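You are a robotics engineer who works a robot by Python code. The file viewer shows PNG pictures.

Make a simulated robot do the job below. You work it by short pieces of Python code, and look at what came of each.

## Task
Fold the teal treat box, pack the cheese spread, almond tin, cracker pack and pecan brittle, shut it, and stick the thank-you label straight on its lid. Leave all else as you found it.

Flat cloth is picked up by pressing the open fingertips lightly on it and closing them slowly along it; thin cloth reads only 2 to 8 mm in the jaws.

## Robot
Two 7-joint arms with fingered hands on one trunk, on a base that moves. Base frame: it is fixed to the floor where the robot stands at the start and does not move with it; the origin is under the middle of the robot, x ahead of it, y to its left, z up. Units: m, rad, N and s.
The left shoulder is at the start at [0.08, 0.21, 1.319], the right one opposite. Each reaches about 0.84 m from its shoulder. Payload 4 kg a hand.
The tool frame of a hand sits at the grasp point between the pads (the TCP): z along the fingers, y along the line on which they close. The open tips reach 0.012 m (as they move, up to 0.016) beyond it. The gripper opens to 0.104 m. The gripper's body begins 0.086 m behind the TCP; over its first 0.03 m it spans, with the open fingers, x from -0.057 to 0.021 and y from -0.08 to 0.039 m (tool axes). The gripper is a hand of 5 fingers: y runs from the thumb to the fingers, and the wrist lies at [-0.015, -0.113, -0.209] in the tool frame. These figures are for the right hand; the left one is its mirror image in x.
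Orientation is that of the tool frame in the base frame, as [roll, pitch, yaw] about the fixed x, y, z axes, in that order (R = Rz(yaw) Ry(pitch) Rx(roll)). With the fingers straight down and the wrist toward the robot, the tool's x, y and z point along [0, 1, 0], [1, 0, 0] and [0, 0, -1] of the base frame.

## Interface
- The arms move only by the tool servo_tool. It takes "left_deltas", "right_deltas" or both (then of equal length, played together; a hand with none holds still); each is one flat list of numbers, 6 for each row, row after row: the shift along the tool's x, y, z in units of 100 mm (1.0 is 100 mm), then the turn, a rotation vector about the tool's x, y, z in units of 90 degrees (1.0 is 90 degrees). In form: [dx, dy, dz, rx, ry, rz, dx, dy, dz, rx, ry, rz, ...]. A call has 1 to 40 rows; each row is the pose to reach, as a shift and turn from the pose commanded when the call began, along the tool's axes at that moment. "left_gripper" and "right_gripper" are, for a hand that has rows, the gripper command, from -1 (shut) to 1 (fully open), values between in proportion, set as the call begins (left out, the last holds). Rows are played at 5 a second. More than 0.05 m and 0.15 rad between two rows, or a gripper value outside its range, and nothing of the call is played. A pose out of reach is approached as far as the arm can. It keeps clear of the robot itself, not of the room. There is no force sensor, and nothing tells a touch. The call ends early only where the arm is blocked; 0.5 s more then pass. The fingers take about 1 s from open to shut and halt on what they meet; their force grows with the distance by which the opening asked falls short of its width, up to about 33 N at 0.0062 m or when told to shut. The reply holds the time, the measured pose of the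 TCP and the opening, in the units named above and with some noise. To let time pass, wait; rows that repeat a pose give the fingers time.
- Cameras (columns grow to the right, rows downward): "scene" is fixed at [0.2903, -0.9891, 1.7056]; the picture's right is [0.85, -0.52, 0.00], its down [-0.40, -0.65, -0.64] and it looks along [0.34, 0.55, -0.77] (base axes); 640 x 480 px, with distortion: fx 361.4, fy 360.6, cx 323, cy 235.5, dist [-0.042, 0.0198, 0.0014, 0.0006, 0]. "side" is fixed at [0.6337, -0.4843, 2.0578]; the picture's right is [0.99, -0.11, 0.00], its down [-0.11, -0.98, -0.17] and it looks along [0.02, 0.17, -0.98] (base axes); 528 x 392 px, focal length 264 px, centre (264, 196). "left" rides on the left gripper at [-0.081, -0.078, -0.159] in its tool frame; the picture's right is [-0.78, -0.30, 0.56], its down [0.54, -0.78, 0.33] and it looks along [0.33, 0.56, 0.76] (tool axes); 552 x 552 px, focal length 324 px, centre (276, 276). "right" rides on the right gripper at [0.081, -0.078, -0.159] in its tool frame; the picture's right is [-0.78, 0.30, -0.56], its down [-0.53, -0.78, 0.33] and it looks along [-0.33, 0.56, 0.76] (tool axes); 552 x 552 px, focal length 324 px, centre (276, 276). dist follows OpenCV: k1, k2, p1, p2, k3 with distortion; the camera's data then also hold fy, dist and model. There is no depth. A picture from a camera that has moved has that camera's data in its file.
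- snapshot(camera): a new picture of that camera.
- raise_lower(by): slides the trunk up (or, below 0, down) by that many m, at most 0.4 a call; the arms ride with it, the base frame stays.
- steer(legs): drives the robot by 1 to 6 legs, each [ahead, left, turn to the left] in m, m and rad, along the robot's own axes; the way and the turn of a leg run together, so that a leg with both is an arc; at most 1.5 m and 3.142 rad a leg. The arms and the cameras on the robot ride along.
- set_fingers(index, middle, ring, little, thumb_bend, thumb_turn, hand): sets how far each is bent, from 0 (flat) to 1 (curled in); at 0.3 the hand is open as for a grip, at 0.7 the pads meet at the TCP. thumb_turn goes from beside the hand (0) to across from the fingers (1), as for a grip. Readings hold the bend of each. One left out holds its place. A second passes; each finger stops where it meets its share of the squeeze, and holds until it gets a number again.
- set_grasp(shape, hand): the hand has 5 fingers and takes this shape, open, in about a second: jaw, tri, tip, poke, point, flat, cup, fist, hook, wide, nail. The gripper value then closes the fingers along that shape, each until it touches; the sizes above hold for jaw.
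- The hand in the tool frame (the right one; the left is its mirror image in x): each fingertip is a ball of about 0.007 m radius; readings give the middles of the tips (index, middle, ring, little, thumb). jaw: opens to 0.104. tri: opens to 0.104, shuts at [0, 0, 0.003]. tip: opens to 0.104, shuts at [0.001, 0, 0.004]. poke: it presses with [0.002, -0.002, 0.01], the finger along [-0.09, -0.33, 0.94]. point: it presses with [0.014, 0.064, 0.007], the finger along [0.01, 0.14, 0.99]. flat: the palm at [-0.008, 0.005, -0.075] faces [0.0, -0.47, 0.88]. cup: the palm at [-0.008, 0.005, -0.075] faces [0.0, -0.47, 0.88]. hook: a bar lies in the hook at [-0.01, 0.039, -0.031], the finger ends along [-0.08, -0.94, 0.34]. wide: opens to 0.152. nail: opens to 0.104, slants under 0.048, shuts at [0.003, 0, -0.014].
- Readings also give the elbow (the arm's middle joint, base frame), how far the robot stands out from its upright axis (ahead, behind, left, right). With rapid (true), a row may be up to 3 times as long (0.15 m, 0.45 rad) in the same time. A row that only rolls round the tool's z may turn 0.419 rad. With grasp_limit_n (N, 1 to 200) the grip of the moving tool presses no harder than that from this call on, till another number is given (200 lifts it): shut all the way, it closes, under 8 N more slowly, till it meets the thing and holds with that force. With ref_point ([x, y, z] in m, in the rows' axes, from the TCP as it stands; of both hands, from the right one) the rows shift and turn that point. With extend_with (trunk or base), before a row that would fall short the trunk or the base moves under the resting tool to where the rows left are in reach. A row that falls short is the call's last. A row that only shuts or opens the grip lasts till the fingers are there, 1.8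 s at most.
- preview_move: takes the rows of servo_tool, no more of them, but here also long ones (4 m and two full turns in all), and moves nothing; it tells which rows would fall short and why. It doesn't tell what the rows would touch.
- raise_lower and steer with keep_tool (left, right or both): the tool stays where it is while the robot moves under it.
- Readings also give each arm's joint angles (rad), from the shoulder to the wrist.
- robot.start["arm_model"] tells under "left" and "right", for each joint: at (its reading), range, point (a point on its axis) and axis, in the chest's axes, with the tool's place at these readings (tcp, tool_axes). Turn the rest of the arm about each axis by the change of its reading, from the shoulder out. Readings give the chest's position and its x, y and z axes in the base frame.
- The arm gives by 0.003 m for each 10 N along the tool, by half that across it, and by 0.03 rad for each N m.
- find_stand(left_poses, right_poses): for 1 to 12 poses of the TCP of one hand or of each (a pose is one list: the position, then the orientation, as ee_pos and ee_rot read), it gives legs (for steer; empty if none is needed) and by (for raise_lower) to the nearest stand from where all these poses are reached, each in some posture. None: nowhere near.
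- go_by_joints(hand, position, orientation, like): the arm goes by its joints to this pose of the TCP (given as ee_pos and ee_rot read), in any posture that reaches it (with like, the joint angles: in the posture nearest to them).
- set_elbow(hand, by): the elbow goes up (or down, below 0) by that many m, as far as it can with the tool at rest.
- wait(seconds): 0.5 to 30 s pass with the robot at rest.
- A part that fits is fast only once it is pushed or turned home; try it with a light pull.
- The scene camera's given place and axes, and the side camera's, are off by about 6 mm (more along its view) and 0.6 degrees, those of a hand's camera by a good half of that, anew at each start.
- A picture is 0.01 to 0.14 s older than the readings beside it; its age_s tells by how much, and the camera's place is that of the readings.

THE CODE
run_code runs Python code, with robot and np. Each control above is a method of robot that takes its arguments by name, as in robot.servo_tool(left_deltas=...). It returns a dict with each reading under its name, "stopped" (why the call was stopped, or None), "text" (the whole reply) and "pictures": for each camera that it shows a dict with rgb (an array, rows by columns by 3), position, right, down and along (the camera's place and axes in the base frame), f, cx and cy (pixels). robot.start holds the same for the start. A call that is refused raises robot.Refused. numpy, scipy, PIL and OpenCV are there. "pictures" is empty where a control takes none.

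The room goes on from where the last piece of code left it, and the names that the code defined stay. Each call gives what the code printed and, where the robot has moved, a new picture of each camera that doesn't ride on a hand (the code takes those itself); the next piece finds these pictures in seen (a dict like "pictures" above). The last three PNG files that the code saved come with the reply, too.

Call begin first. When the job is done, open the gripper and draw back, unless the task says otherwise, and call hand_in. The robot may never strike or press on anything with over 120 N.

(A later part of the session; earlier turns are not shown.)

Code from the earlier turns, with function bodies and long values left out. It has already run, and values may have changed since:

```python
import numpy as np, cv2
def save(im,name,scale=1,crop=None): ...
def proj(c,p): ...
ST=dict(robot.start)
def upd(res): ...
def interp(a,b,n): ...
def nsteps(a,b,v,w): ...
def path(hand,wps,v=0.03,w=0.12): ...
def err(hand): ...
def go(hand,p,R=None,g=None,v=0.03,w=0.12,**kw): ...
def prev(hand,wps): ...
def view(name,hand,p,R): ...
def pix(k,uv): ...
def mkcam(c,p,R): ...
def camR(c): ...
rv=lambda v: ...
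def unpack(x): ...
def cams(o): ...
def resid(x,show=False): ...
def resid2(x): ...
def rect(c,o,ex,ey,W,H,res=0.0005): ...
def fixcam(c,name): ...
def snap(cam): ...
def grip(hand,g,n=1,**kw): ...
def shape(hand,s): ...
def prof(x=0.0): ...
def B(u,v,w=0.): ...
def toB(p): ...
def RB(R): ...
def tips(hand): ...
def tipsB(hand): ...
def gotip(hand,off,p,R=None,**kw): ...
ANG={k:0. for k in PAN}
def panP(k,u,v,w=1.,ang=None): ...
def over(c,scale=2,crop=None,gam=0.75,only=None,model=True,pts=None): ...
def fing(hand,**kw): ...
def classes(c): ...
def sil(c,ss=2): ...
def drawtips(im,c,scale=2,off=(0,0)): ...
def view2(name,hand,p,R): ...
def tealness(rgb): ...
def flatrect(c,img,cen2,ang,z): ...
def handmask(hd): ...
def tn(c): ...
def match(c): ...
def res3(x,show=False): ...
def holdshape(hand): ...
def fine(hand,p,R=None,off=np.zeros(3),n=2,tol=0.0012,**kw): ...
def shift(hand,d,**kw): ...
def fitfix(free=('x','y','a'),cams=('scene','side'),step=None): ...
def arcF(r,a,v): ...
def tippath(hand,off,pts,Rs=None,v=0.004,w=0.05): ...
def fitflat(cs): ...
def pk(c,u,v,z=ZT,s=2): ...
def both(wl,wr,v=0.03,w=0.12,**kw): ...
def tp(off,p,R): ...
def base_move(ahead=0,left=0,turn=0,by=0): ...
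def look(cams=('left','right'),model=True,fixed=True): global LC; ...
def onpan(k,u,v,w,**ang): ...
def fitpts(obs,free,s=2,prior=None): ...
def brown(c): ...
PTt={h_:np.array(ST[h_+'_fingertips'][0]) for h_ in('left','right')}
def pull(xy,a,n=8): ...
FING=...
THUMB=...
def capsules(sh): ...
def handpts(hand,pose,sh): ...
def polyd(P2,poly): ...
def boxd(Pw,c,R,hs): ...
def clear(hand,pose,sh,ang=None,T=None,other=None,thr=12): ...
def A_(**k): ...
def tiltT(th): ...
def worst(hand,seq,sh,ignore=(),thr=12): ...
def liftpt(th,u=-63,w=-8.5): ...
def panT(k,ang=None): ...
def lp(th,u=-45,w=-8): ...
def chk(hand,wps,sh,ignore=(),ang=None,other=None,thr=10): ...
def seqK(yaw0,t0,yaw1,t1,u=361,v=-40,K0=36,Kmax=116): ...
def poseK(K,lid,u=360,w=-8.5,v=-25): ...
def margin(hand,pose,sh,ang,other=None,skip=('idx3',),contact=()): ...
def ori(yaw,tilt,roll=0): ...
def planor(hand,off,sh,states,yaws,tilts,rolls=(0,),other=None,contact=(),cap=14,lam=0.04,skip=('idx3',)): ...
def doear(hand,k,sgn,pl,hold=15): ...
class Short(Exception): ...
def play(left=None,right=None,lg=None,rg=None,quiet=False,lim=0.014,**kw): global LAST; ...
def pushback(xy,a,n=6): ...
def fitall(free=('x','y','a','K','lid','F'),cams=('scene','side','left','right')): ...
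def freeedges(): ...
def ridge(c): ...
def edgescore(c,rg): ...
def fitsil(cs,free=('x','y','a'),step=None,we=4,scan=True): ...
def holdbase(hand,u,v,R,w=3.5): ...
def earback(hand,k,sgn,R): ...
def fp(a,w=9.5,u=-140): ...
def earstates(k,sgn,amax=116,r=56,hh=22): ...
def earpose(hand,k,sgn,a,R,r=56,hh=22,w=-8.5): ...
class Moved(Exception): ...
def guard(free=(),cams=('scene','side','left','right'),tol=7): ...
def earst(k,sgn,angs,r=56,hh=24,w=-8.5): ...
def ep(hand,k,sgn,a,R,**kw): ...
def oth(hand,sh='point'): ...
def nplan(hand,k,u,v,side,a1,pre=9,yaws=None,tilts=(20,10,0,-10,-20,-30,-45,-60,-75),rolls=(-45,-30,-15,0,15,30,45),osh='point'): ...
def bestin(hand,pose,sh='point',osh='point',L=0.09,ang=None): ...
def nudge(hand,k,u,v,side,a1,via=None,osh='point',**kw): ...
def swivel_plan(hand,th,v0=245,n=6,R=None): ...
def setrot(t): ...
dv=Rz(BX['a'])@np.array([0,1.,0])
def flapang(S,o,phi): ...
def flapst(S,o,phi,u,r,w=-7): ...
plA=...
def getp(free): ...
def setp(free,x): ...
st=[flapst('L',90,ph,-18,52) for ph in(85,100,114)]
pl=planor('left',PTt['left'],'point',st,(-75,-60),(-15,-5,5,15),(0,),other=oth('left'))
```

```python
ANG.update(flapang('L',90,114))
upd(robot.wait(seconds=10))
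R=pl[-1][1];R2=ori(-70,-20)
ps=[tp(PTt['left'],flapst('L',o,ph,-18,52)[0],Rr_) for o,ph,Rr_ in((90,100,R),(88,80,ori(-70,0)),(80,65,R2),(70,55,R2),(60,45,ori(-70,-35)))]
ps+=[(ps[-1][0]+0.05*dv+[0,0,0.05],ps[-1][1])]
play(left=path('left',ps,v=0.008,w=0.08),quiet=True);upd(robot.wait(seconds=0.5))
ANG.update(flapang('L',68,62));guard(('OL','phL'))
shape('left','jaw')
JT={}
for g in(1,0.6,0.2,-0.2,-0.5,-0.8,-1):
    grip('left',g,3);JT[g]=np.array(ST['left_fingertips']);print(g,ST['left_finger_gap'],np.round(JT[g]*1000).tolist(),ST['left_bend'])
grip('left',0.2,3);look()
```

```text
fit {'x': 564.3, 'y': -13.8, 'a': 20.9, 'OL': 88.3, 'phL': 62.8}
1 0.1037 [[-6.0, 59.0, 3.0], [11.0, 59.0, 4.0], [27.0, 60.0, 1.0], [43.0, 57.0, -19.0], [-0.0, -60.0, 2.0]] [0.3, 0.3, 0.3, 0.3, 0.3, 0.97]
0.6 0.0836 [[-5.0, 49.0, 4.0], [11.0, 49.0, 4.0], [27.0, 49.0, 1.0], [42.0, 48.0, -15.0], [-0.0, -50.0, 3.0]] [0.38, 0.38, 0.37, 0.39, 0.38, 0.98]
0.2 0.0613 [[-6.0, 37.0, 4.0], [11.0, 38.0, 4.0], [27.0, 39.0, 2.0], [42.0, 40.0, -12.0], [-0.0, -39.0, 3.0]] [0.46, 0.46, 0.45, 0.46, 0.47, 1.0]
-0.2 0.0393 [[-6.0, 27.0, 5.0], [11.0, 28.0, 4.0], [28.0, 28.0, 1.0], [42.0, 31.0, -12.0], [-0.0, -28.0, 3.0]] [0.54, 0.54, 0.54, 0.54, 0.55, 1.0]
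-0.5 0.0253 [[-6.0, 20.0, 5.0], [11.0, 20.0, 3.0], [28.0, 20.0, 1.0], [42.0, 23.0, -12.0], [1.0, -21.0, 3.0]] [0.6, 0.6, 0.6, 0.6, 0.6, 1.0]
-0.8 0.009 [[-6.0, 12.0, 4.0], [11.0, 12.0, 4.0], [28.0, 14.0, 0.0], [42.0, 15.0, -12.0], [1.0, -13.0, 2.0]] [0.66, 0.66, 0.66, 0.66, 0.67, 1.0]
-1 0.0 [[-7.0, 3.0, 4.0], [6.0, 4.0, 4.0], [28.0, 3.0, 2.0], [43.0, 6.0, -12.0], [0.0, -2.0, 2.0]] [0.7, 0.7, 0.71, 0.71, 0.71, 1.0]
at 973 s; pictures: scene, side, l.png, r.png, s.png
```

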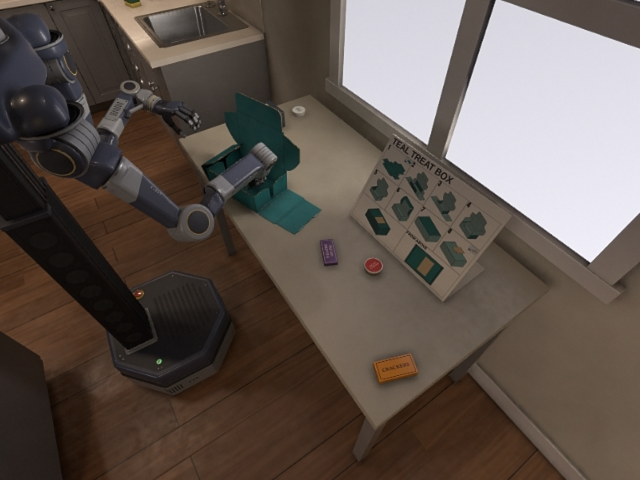

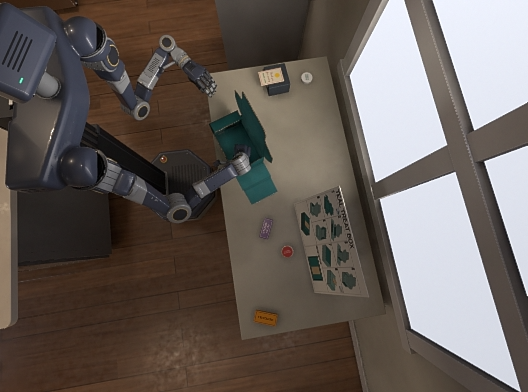

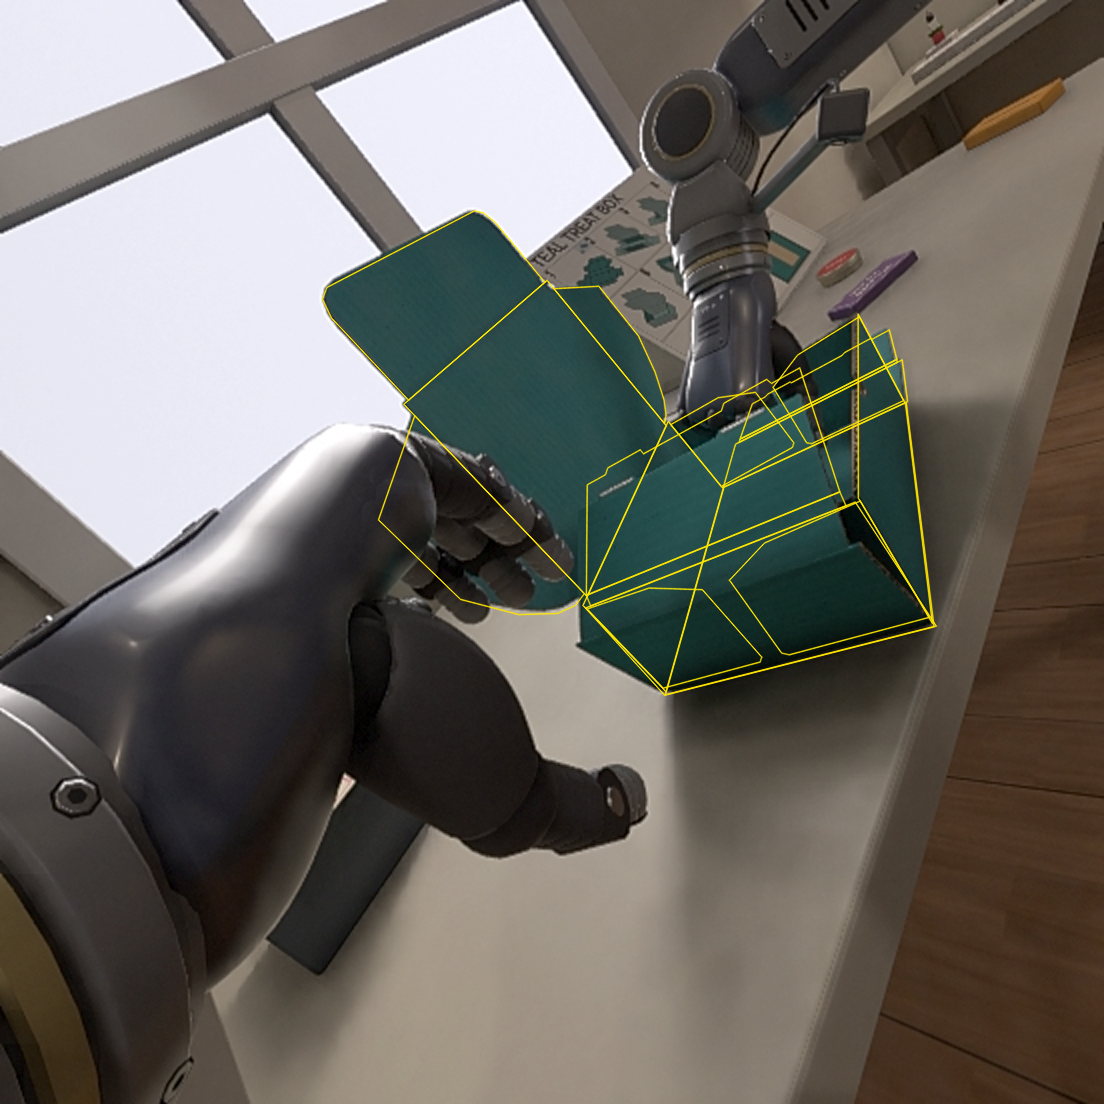

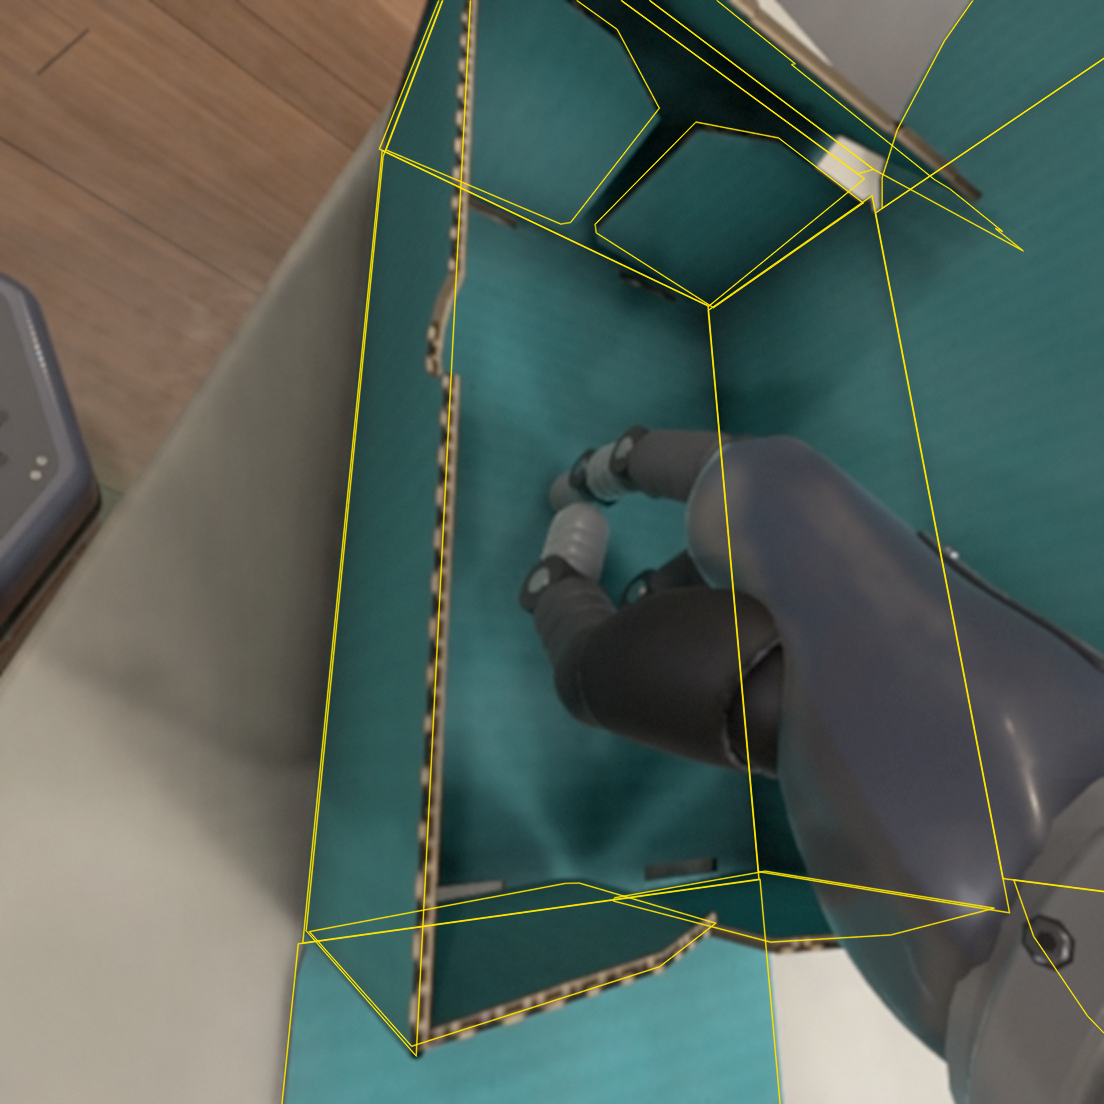

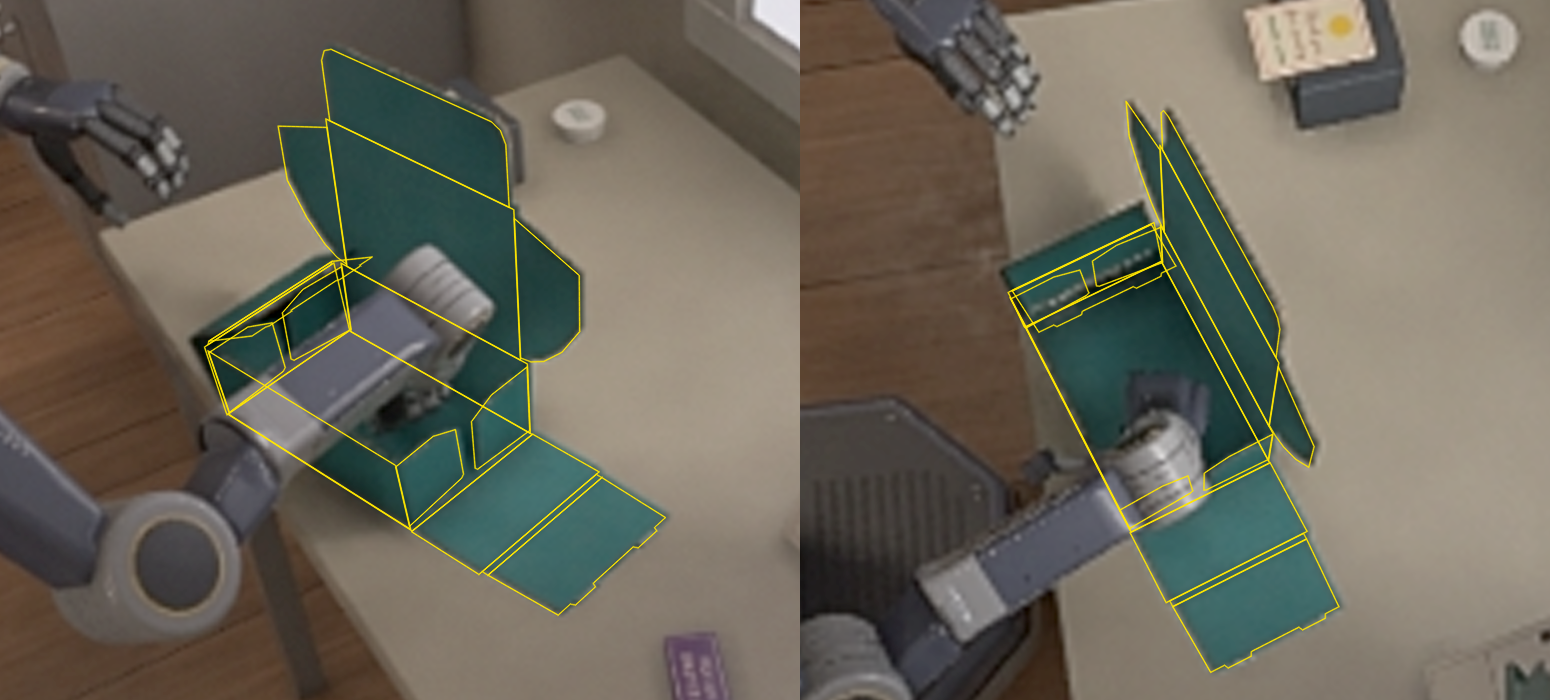

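```python
from scipy.optimize import least_squares
def fitp(obs,free):
    def f(x):
        setp(free,x);return np.concatenate([proj(c,onpan(k,*p))[0]-np.array(q)/2+0.25 for c,k,p,q in obs])
    s=least_squares(f,getp(free),loss='soft_l1');setp(free,s.x);print('fitp',dict(zip(free,np.round(s.x,1).tolist())),'res',np.round(s.fun,1))
c=LC['left']
fitp([(c,'OL',(-77.5,199,0),(860,543)),(c,'OL',(77.5,199,0),(578,643)),(c,'IL',(-53,282,0),(762,410)),(c,'IL',(-28,282,0),(722,431)),(c,'IL',(28,282,0),(633,480)),(c,'IL',(53,282,0),(600,495))],('OL','phL'))
print(FING,THUMB)
def jawsh(g):
    t=(1-g)/2;k='j%.2f'%g
    def itp(D):
        a,b,c_=[np.array(D[n],float) for n in('open','half','shut')]
        return [tuple(x) for x in (a+(b-a)*t*2 if t<.5 else b+(c_-b)*(t*2-1))]
    FING[k]=itp(FING);THUMB[k]=itp(THUMB);return ([k,k,k,k],k)
def jh(g): return 7+26*(g+1)
def rollpose(hand,o,ph,tilt,g=None,r=50,u0=-8,gapth=0):
    "middle fingertip on the inner flap; with g None the thumb is put on the outer wall"
    S='L' if hand=='left' else 'R';s=1 if S=='L' else -1;R=ori(-90*s,tilt);a=A_(**flapang(S,o,ph))
    P=onpan('I'+S,u0,s*(205.5+r),-7,**flapang(S,o,ph));Ro,to=panT('O'+S,a)
    def mk(g):
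        p=P-R@np.array([0,jh(g),4])/1000;th=p+R@np.array([0,-jh(g)-1,2.5])/1000;q=(toB(th)-to)@Ro
        return p,q
    if g is None:
        d0,d1=mk(0)[1][2],mk(1)[1][2];g=(-7-gapth-d0)/(d1-d0)
    p,q=mk(g);return (p,R),g,a,q
for o,ph,tilt,g in((ANG['OL'],getp(('phL',))[0],-35,None),(80,78,-35,None),(90,80,-32,None),(90,95,-28,None),(90,110,-20,None),(90,125,-12,None),(90,140,-5,None),(90,155,0,None),(90,168,0,None),(90,180,0,None)):
    p,g,a,q=rollpose('left',o,ph,tilt,g);print(int(o),int(ph),tilt,'g %.2f'%g,'thumb h %.0f'%(q[1]-120),clear('left',p,jawsh(np.clip(g,-1,1)),a,other=oth('left'),thr=8))
```

```text
fitp {'OL': 71.5, 'phL': 79.6} res [ 0.5  0.1 -0.2 -0.   1.9 -0.8 -0.7  0.6  0.2 -0.9 -0.2  0.5]
{'open': [(52, -33), (58, -10), (58, 3)], 'point': [(59, -39), (68, -15), (64, 0)], 'flat': [(72, -46), (88, -32), (98, -21)], 'shut': [(26, -28), (14, -4), (6, 4)], 'nail': [(57, -38), (44, -16), (28, -14)], 'curl': [(24, -33), (-3, -33), (-6, -50)], 'half': [(40, -29), (38, -6), (33, 4)], 'poke': [(24, -29), (12, -6), (3, 4)], 'wide': [(68, -42), (82, -26), (85, -13)], 'hook': [(60, -38), (50, -16), (34, -13)]} {'open': [(3, -45, -52), (1, -53, -16), (0, -59, 2)], 'nail': [(3, -50, -52), (1, -50, -18), (1, -28, -15)], 'shut': [(3, -32, -47), (1, -12, -15), (0, -6, 2)], 'half': [(3, -40, -50), (1, -36, -15), (0, -33, 3)], 'point': [(20, -15, -52), (22, 10, -26), (18, 33, -27)], 'poke': [(12, -36, -48), (14, -8, -20), (12, 0, -39)], 'flat': [(28, 5, -72), (38, 35, -56), (43, 55, -47)], 'wide': [(5, -48, -52), (8, -66, -22), (10, -76, -9)], 'hook': [(30, 0, -72), (44, 32, -55), (48, 49, -42)]}
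71 79 -35 g -0.10 thumb h 85 {'idx3/IL': -1, 'mid3/IL': -1, 'th3/OL': 0, 'th3/SL': 0, 'th3/IL': 2, 'ring3/IL': 3}
80 78 -35 g -0.04 thumb h 76 {'th3/OL': -2, 'th3/SL': -2, 'idx3/IL': -1, 'mid3/IL': -1, 'ring3/IL': 3, 'th3/IL': 4}
90 80 -32 g 0.05 thumb h 65 {'th3/OL': -2, 'th3/FL': -1, 'idx3/IL': 0, 'mid3/IL': 0, 'ring3/IL': 2, 'th3/SL': 5, 'th2/SL': 7, 'th2/OL': 8}
90 95 -28 g 0.07 thumb h 55 {'th3/FL': -2, 'th3/OL': -2, 'idx3/IL': 0, 'mid3/IL': 0, 'ring3/IL': 2, 'th2/OL': 6, 'th2/FL': 8, 'th3/KL': 8}
90 110 -20 g -0.01 thumb h 52 {'th3/FL': -2, 'th3/OL': -2, 'idx3/IL': -1, 'mid3/IL': -1, 'ring3/IL': 1, 'th2/OL': 5, 'th2/FL': 6, 'th3/KL': 8}
90 125 -12 g -0.13 thumb h 49 {'th3/FL': -2, 'th3/OL': -2, 'idx3/IL': -1, 'mid3/IL': -1, 'ring3/IL': 1, 'th2/FL': 3, 'th2/OL': 3, 'th3/KL': 7, 'th2/SL': 7, 'lit3/IL': 7}
90 140 -5 g -0.28 thumb h 45 {'th3/FL': -2, 'th3/OL': -2, 'idx3/IL': -1, 'mid3/IL': -1, 'ring3/IL': 0, 'th2/OL': 1, 'th2/FL': 2, 'lit3/IL': 4, 'th2/SL': 5, 'th3/KL': 7}
90 155 0 g -0.47 thumb h 40 {'th3/FL': -2, 'th3/OL': -2, 'idx3/IL': -1, 'ring3/IL': -1, 'mid3/IL': -1, 'th2/FL': 0, 'th2/OL': 0, 'lit3/IL': 1, 'th2/SL': 6, 'th3/KL': 7, 'mid2/IL': 8, 'ring2/IL': 8, 'idx2/IL': 8}
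90 168 0 g -0.66 thumb h 34 {'th3/OL': -3, 'lit3/IL': -3, 'th3/FL': -2, 'ring3/IL': -2, 'idx3/IL': -1, 'mid3/IL': -1, 'th2/OL': 0, 'th2/FL': 1, 'ring2/IL': 5, 'lit2/IL': 5, 'th3/KL': 6, 'mid2/IL': 6, 'idx2/IL': 6}
90 180 0 g -0.86 thumb h 31 {'lit3/IL': -6, 'th3/OL': -3, 'ring3/IL': -3, 'th3/FL': -2, 'lit3/KL': -1, 'lit3/OL': -1, 'idx3/IL': -1, 'mid3/IL': -1, 'lit2/IL': 0, 'th2/FL': 1, 'th2/OL': 1, 'ring3/OL': 2, 'idx3/FL': 3, 'ring3/KL': 3, 'ring2/IL': 3, 'th3/IL': 3, 'idx3/OL': 4, 'mid3/OL': 4, 'mid3/FL': 5, 'mid2/IL': 5, 'idx2/IL': 5, 'th3/KL': 6, 'lit2/KL': 6, 'lit2/OL': 6, 'th2/IL': 6, 'mid3/KL': 7}
at 973 s; pictures: none, as the robot has not moved
```

```python
seqB=[(71.5,79.6,-42,0.3),(80,80,-42,0.3),(90,83,-40,0.3),(90,95,-35,None),(90,107,-28,None),(90,119,-21,None),(90,131,-14,None),(90,143,-8,None),(90,155,-3,None),(90,166,0,None)]
for o,ph,tilt,g in seqB:
    p,g,a,q=rollpose('left',o,ph,tilt,g,gapth=1);print(int(o),int(ph),tilt,'g %.2f'%g,'thumb h %.0f off %.0f'%(q[1]-120,-q[2]-7),clear('left',p,jawsh(np.clip(g,-1,1)),a,other=oth('left'),thr=4))
PB=[rollpose('left',*s,gapth=1) for s in seqB]
p0=PB[0][0];pre=(p0[0]+0.008*dv+[0,0,0.012],p0[1]);pre2=(p0[0]+0.03*dv+[0,0,0.04],p0[1])
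chk('left',[pre2,pre],jawsh(0.3),other=oth('left'));_=prev('left',[pre2,pre]+[b[0] for b in PB])
```

```text
71 79 -42 g 0.30 thumb h 69 off 16 {'idx3/IL': 0, 'mid3/IL': 0, 'ring3/IL': 3}
80 80 -42 g 0.30 thumb h 58 off 11 {'idx3/IL': 0, 'mid3/IL': 0, 'ring3/IL': 3}
90 83 -40 g 0.30 thumb h 46 off 3 {'idx3/IL': 0, 'mid3/IL': 0, 'th3/OL': 1, 'th3/FL': 2, 'ring3/IL': 2}
90 95 -35 g 0.20 thumb h 44 off 1 {'th3/FL': -1, 'th3/OL': -1, 'idx3/IL': 0, 'mid3/IL': 0, 'ring3/IL': 1}
90 107 -28 g 0.10 thumb h 43 off 1 {'th3/FL': -1, 'th3/OL': -1, 'idx3/IL': -1, 'mid3/IL': -1, 'ring3/IL': 1}
90 119 -21 g -0.02 thumb h 43 off 1 {'th3/FL': -1, 'th3/OL': -1, 'idx3/IL': -1, 'mid3/IL': -1, 'ring3/IL': 1}
90 131 -14 g -0.15 thumb h 42 off 1 {'th3/FL': -1, 'th3/OL': -1, 'idx3/IL': -1, 'mid3/IL': -1, 'ring3/IL': 0}
90 143 -8 g -0.29 thumb h 40 off 1 {'th3/FL': -1, 'th3/OL': -1, 'idx3/IL': -1, 'ring3/IL': -1, 'mid3/IL': -1, 'th2/FL': 3, 'th2/OL': 3, 'lit3/IL': 3}
90 155 -3 g -0.45 thumb h 38 off 1 {'th3/FL': -1, 'th3/OL': -1, 'idx3/IL': -1, 'ring3/IL': -1, 'mid3/IL': -1, 'lit3/IL': 0, 'th2/FL': 2, 'th2/OL': 2}
90 166 0 g -0.61 thumb h 35 off 1 {'th3/OL': -2, 'ring3/IL': -2, 'lit3/IL': -2, 'th3/FL': -1, 'idx3/IL': -1, 'mid3/IL': -1, 'th2/OL': 1, 'th2/FL': 2}
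chk left {}
every row is in reach
left fingertips at the last pose, as now bent (base frame): [[0.526, 0.051, 0.833], [0.542, 0.057, 0.833], [0.557, 0.062, 0.837], [0.571, 0.067, 0.848], [0.504, 0.125, 0.833]]
at 973 s; pictures: scene, side
```

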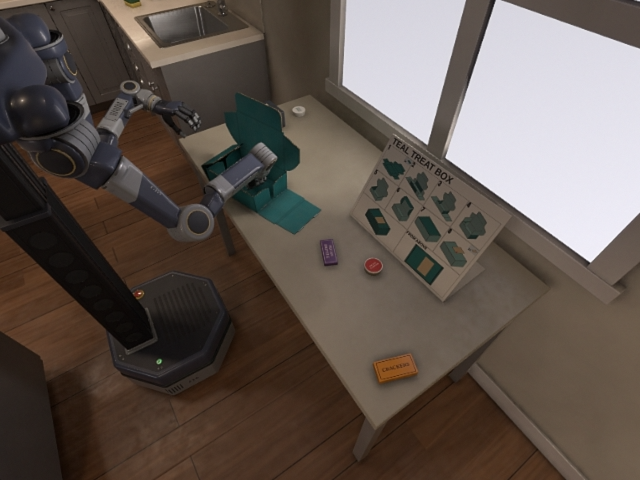

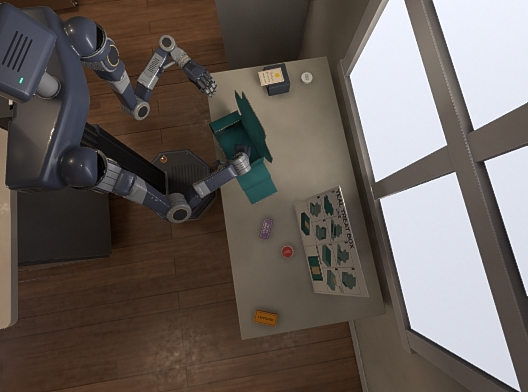

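```python
import cv2
def barfit(S,cs,o=None,ph0=None):
    s=1 if S=='L' else -1;ph0=getp(('ph'+S,))[0] if ph0 is None else ph0;o0=ANG['O'+S];best=[]
    ims=[cv2.GaussianBlur(c['rgb'].min(2).astype(np.float32),(0,0),1.0) for c in cs]
    for oo in ([o] if o is not None else np.arange(o0-12,93,1.5)):
        for ph in np.arange(ph0-22,min(ph0+22,186),0.5):
            P=np.array([onpan('I'+S,u,s*282,0,**flapang(S,oo,ph)) for u in(-50,-44,-38,-31,31,38,44,50)]);sc=0
            for c,im in zip(cs,ims):
                q=np.round(proj(c,P)).astype(int);ok=(q>=0).all(1)&(q<552).all(1);sc+=np.maximum(im[q[ok,1],q[ok,0]]-60,0).sum()
            best.append((sc,oo,ph))
    return max(best)
def rollstep(hand,o,ph,tilt,g=None,v=0.005,**kw):
    p,g,a,q=rollpose(hand,o,ph,tilt,g,**kw);p=(p[0]-OFF[hand],p[1])
    play(**{hand:path(hand,[p],v=v,w=0.06)},quiet=True)
    if abs(g-GV[hand])>0.03: grip(hand,float(g),2);GV[hand]=g
    ANG.update(flapang('L' if hand=='left' else 'R',o,ph));T=tipsB(hand)
    print(int(ph),'g %.2f'%g,'mid',T[1],'thumb',T[4],'err',np.round((err(hand)[0]-OFF[hand])*1000,1),'gap',ST[hand+'_finger_gap'])
GV={'left':0.3,'right':1};OFF={'left':np.zeros(3),'right':np.zeros(3)}
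play(left=path('left',[pre2]),lg=0.3,quiet=True);play(left=path('left',[pre],v=0.01),quiet=True)
es=[]
for i in range(3): upd(robot.wait(seconds=0.5));es.append(err('left')[0])
OFF['left']=np.mean(es,0);print(OFF)
for s in seqB[:6]:
    rollstep('left',*s,gapth=1)
print(barfit('L',[snap('right')]));look()
```

```text
{'left': array([ 0.0005,  0.0008, -0.0028]), 'right': array([0., 0., 0.])}
79 g 0.30 mid [  4.  103.1 114.8] thumb [ -7.5 165.6  59.8] err [0.3 1.3 1.2] gap 0.0684
80 g 0.30 mid [  4.3  85.4 111. ] thumb [ -7.2 147.9  56. ] err [1.  0.4 1.5] gap 0.0688
83 g 0.30 mid [ 2.1 70.8 97.9] thumb [ -8.3 127.1  53.1] err [-0.9  0.5  2.4] gap 0.0575
95 g 0.20 mid [ 4.6 63.4 90.7] thumb [ -6.1 132.   43.7] err [1.4 1.4 0.8] gap 0.0705
107 g 0.10 mid [ 2.5 67.9 79.3] thumb [ -7.6 127.   48.1] err [-0.8  1.7  2.4] gap 0.0517
119 g -0.02 mid [ 3.5 68.1 68.6] thumb [ -6.5 130.3  46.5] err [-0.2  0.6  3.5] gap 0.0497
(np.float32(472.29797), np.float64(91.5), np.float64(124.0))
at 993 s; pictures: scene, side, l.png, r.png, s.png
```

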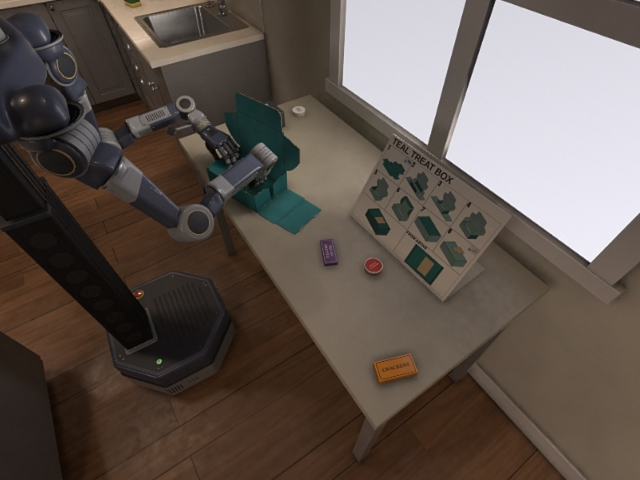

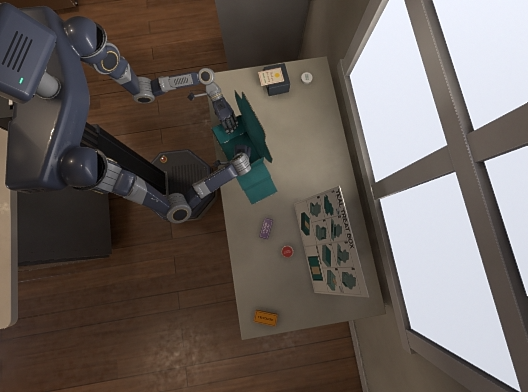

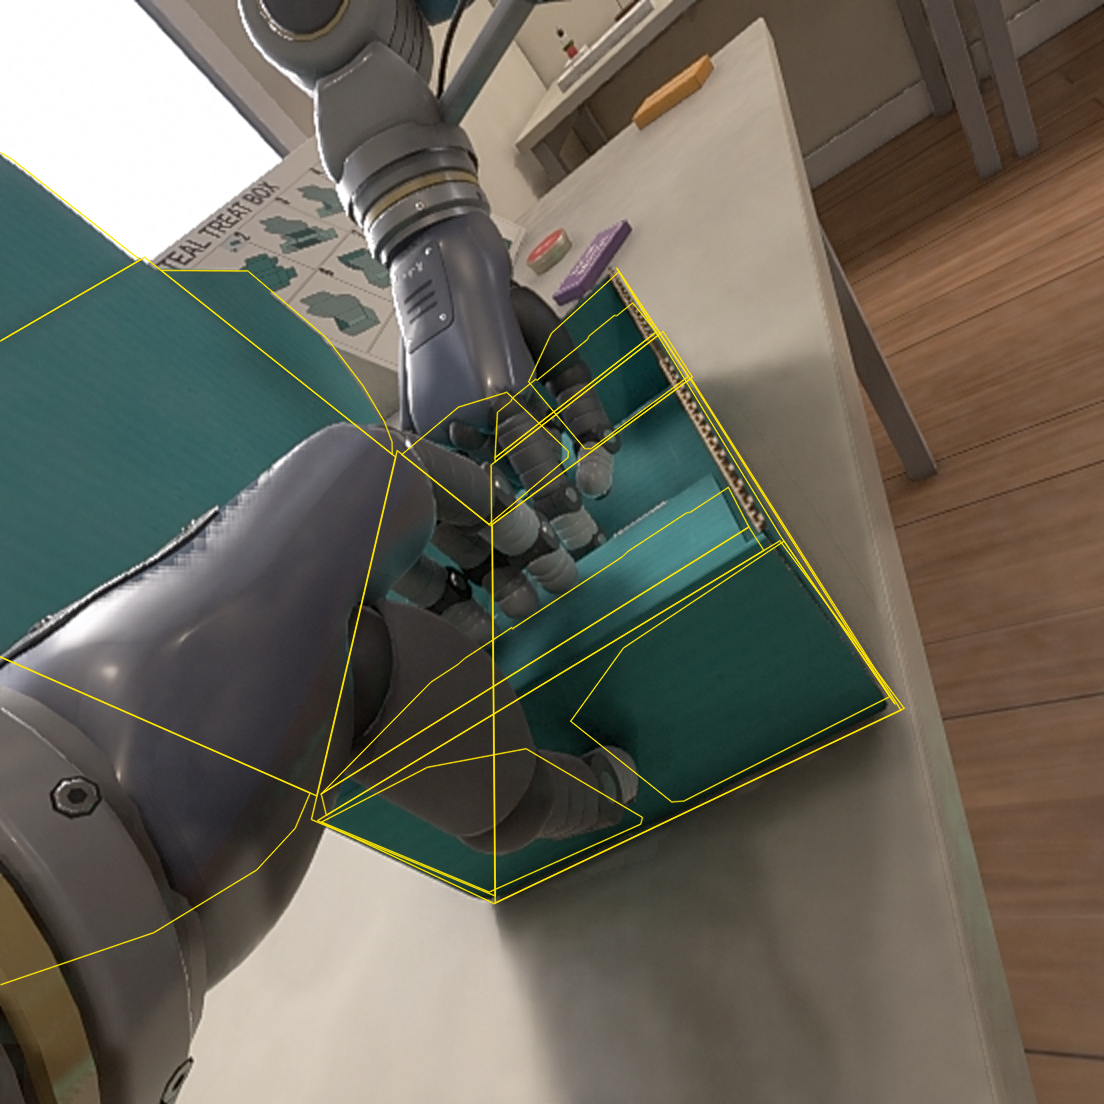

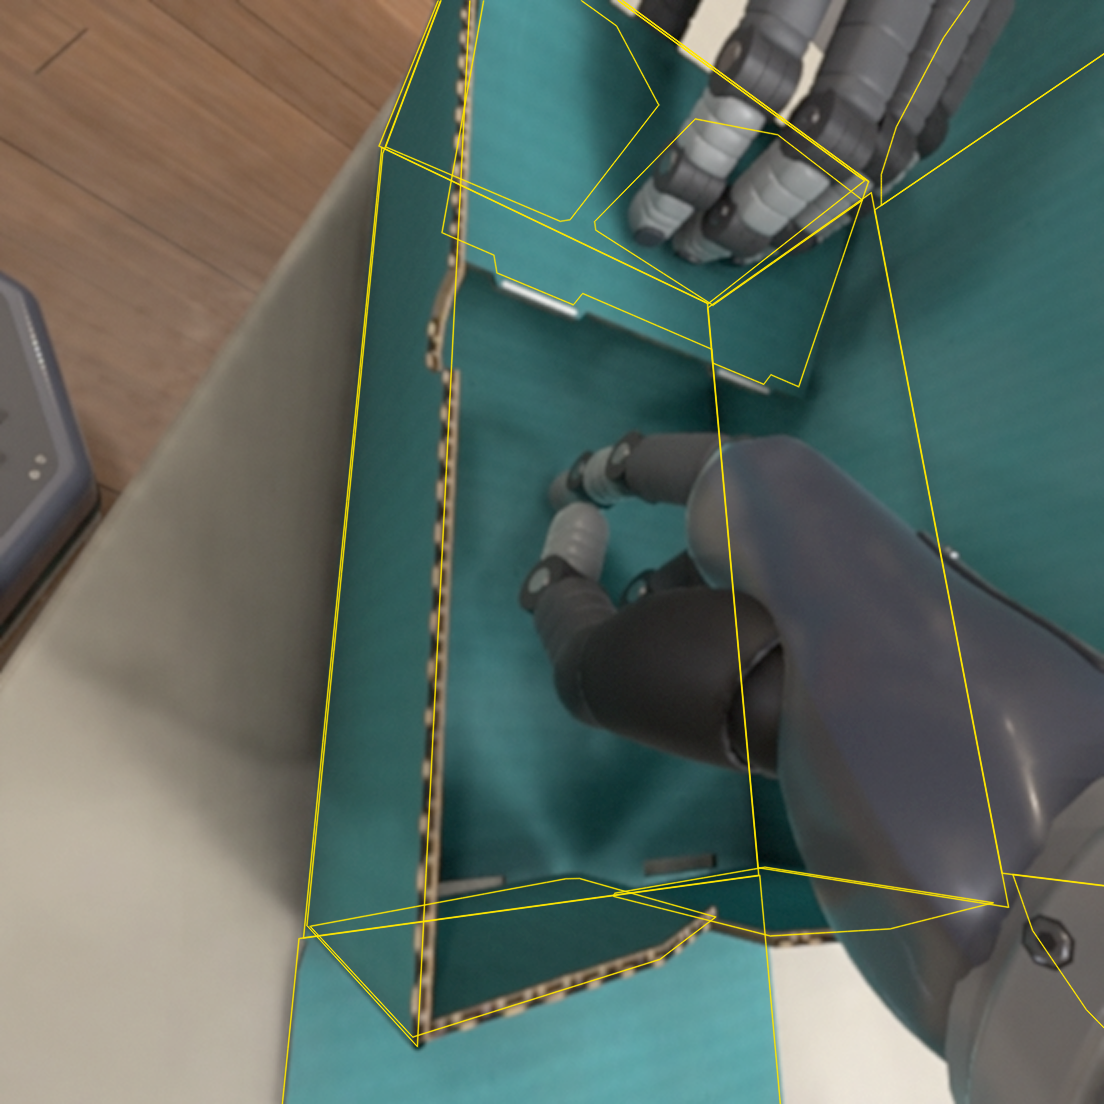

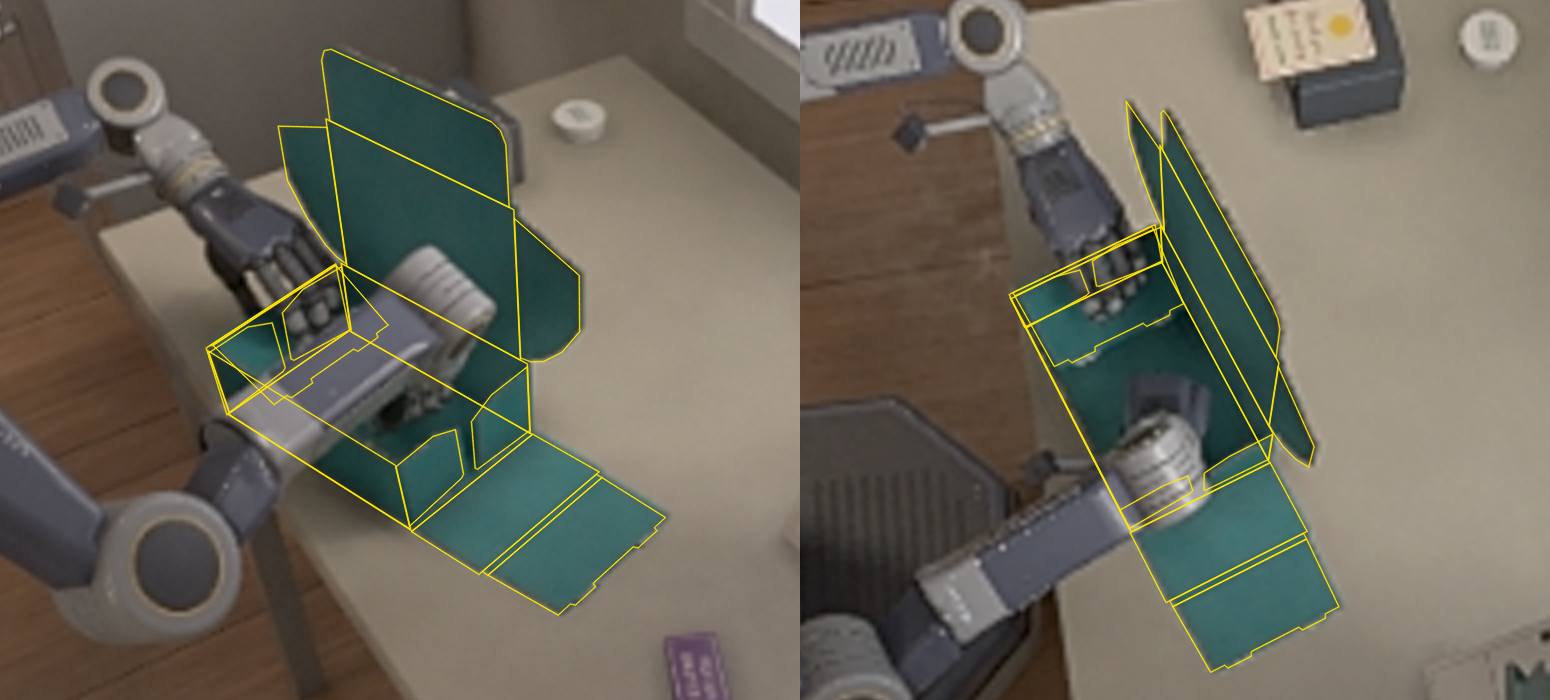

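```python
for s in seqB[6:]:
    rollstep('left',*s,gapth=1);print(barfit('L',[snap('right')],o=91.5))
guard(('K','lid','F'));look(fixed=False)
```

```text
131 g -0.15 mid [ 5.6 74.1 58.5] thumb [ -5.1 128.5  45.2] err [1.5 2.8 2.3] gap 0.0421
(np.float32(35.08172), 91.5, np.float64(152.5))
143 g -0.29 mid [ 3.5 76.2 47.3] thumb [ -8.2 125.3  41.3] err [ 0.1 -0.8  0.3] gap 0.0372
(np.float32(29.231056), 91.5, np.float64(153.5))
155 g -0.45 mid [ 3.8 86.4 41.8] thumb [ -7.6 127.7  40.5] err [0.4 1.9 1.1] gap 0.0305
(np.float32(168.08353), 91.5, np.float64(144.0))
166 g -0.61 mid [ 3.  91.5 37.1] thumb [ -8.8 124.4  38. ] err [ 0.  -0.7  2.1] gap 0.0211
(np.float32(125.129906), 91.5, np.float64(154.5))
fit {'x': 564.4, 'y': -14.9, 'a': 20.9, 'K': 85.5, 'lid': 1.3, 'F': 88.4}
at 1002 s; pictures: scene, side, l.png, r.png
```

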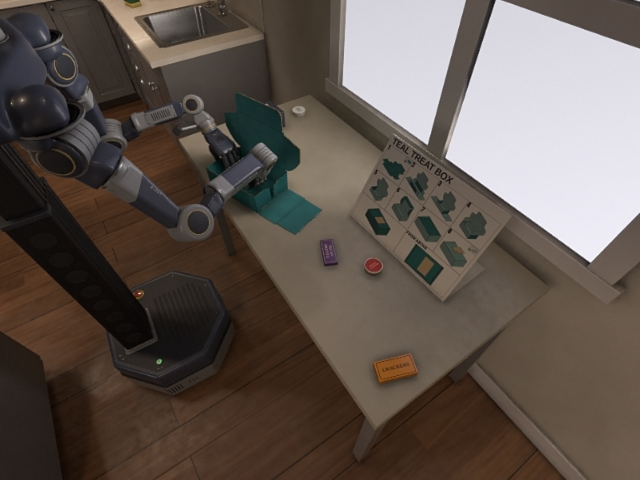

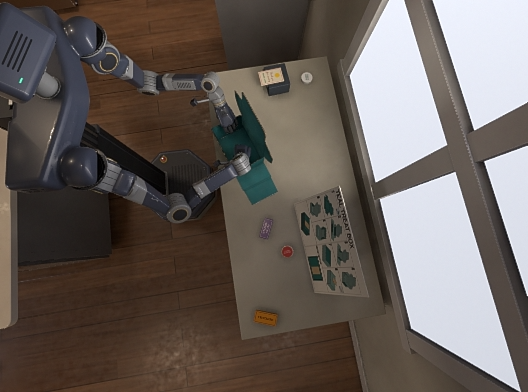

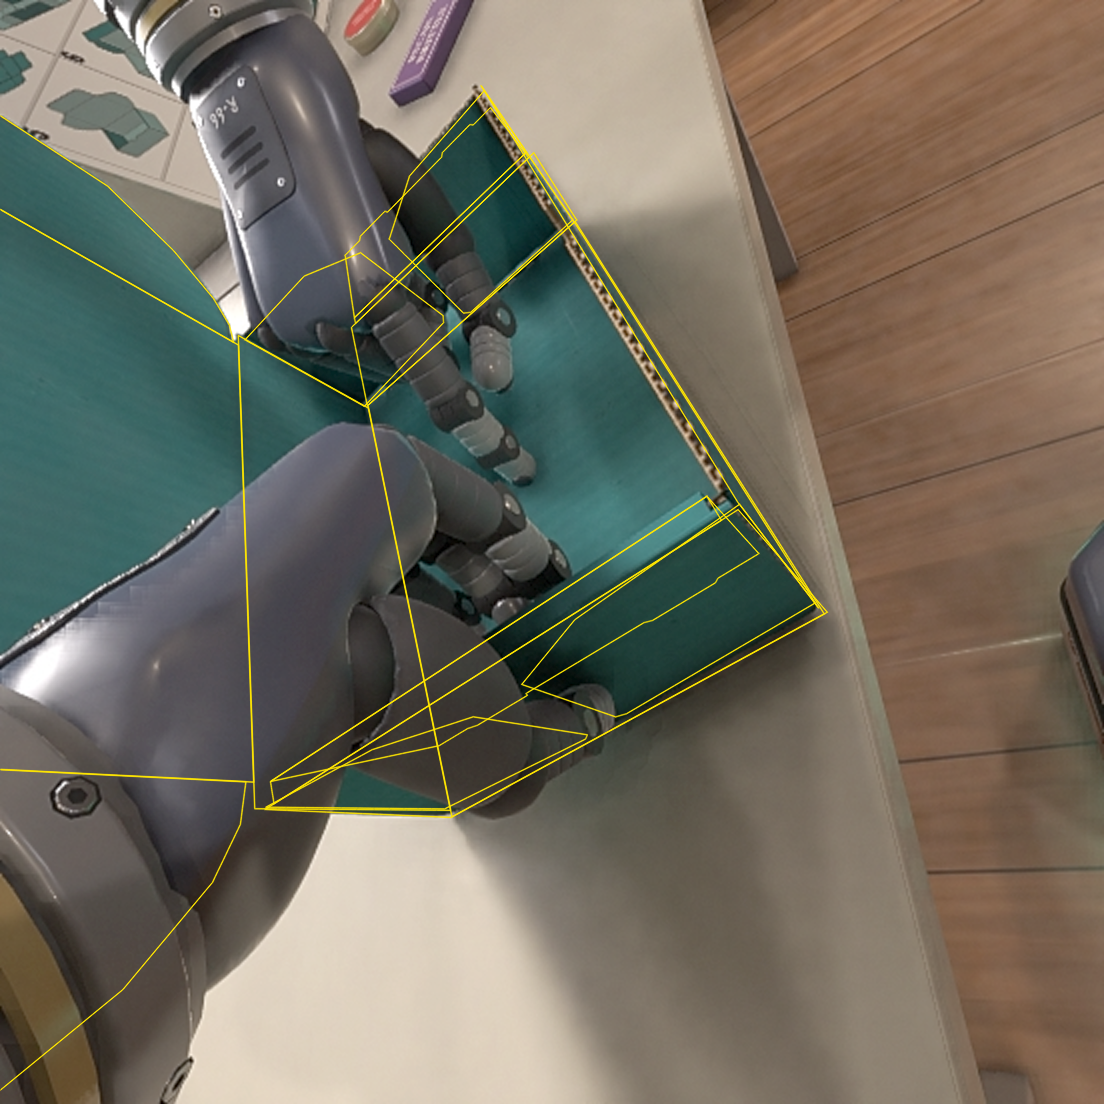

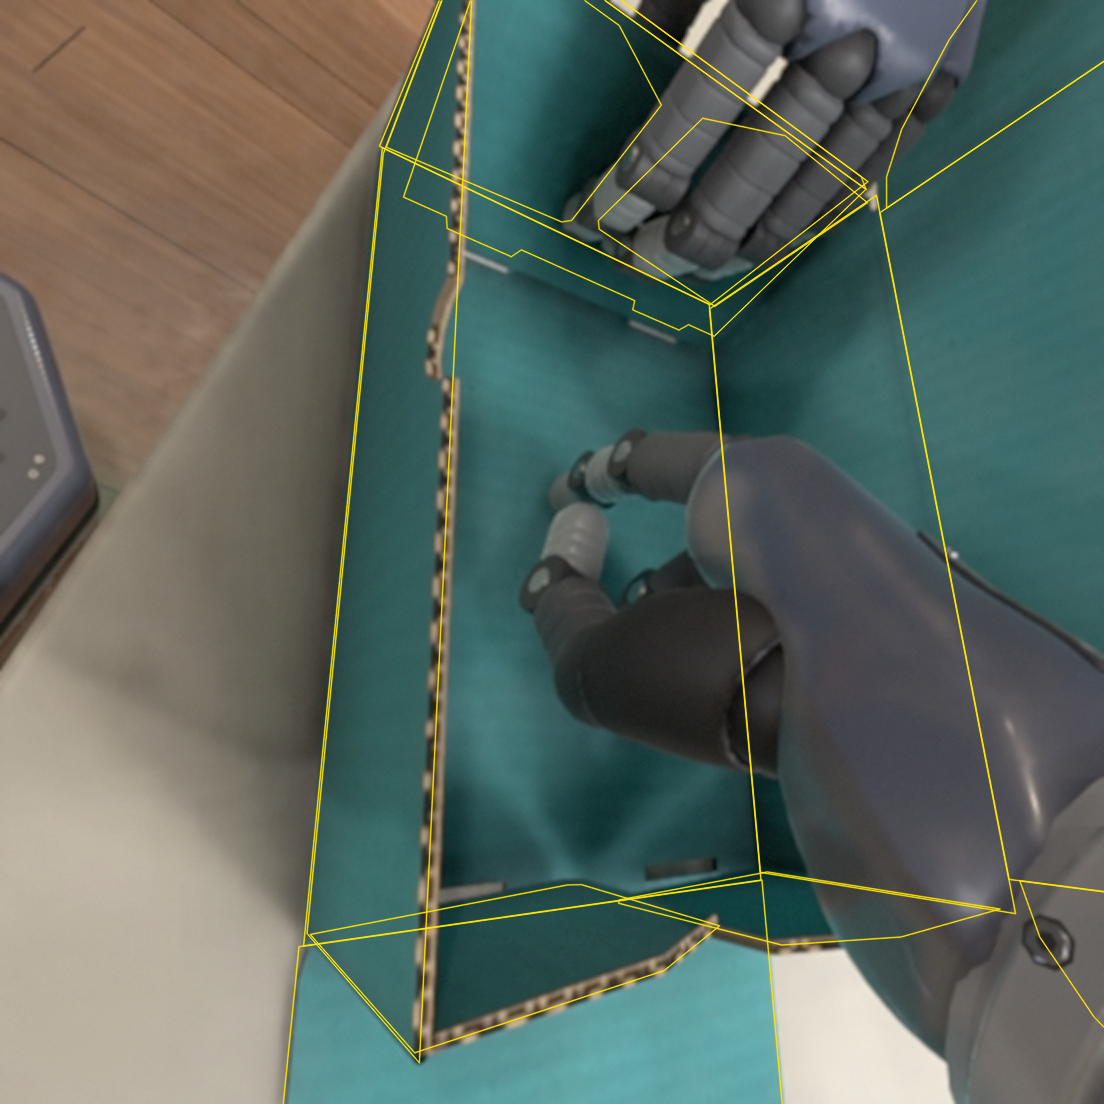

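```python
rollstep('left',90,174,0,None,gapth=-0.5,r=52);c1=snap('right')
p,g,a,q=rollpose('left',90,180,0,None,gapth=-1.5,r=52);print(toB(p[0]),g)
play(left=path('left',[(p[0]-OFF['left'],p[1])],v=0.003),quiet=True)
grip('left',-1,6,grasp_limit_n=12);GV['left']=-1
print(tipsB('left'),ST['left_finger_gap'],err('left'));c2=snap('right');ANG.update(flapang('L',90,180))
save(np.hstack([over(c,4,(170,0,420,220),model=False) for c in(c1,c2)]),'a.png');look(('left',),fixed=False)
```

```text
174 g -0.76 mid [ 2.4 94.3 36.4] thumb [ -9.  127.3  36.5] err [ 0.2 -0.9  5. ] gap 0.0201
[ -8.  115.5  32. ] -0.8846153846153848
[[-13.   94.2  35.5]
 [  4.7  94.4  35.1]
 [ 19.8  94.9  39.2]
 [ 36.1  95.4  51.2]
 [ -6.3 127.3  36.1]] 0.0204 (array([ 0.0028, -0.0022,  0.0041]), array([-0.6061, -0.5978, -0.2083]))
at 1006 s; pictures: scene, side, a.png, l.png
```

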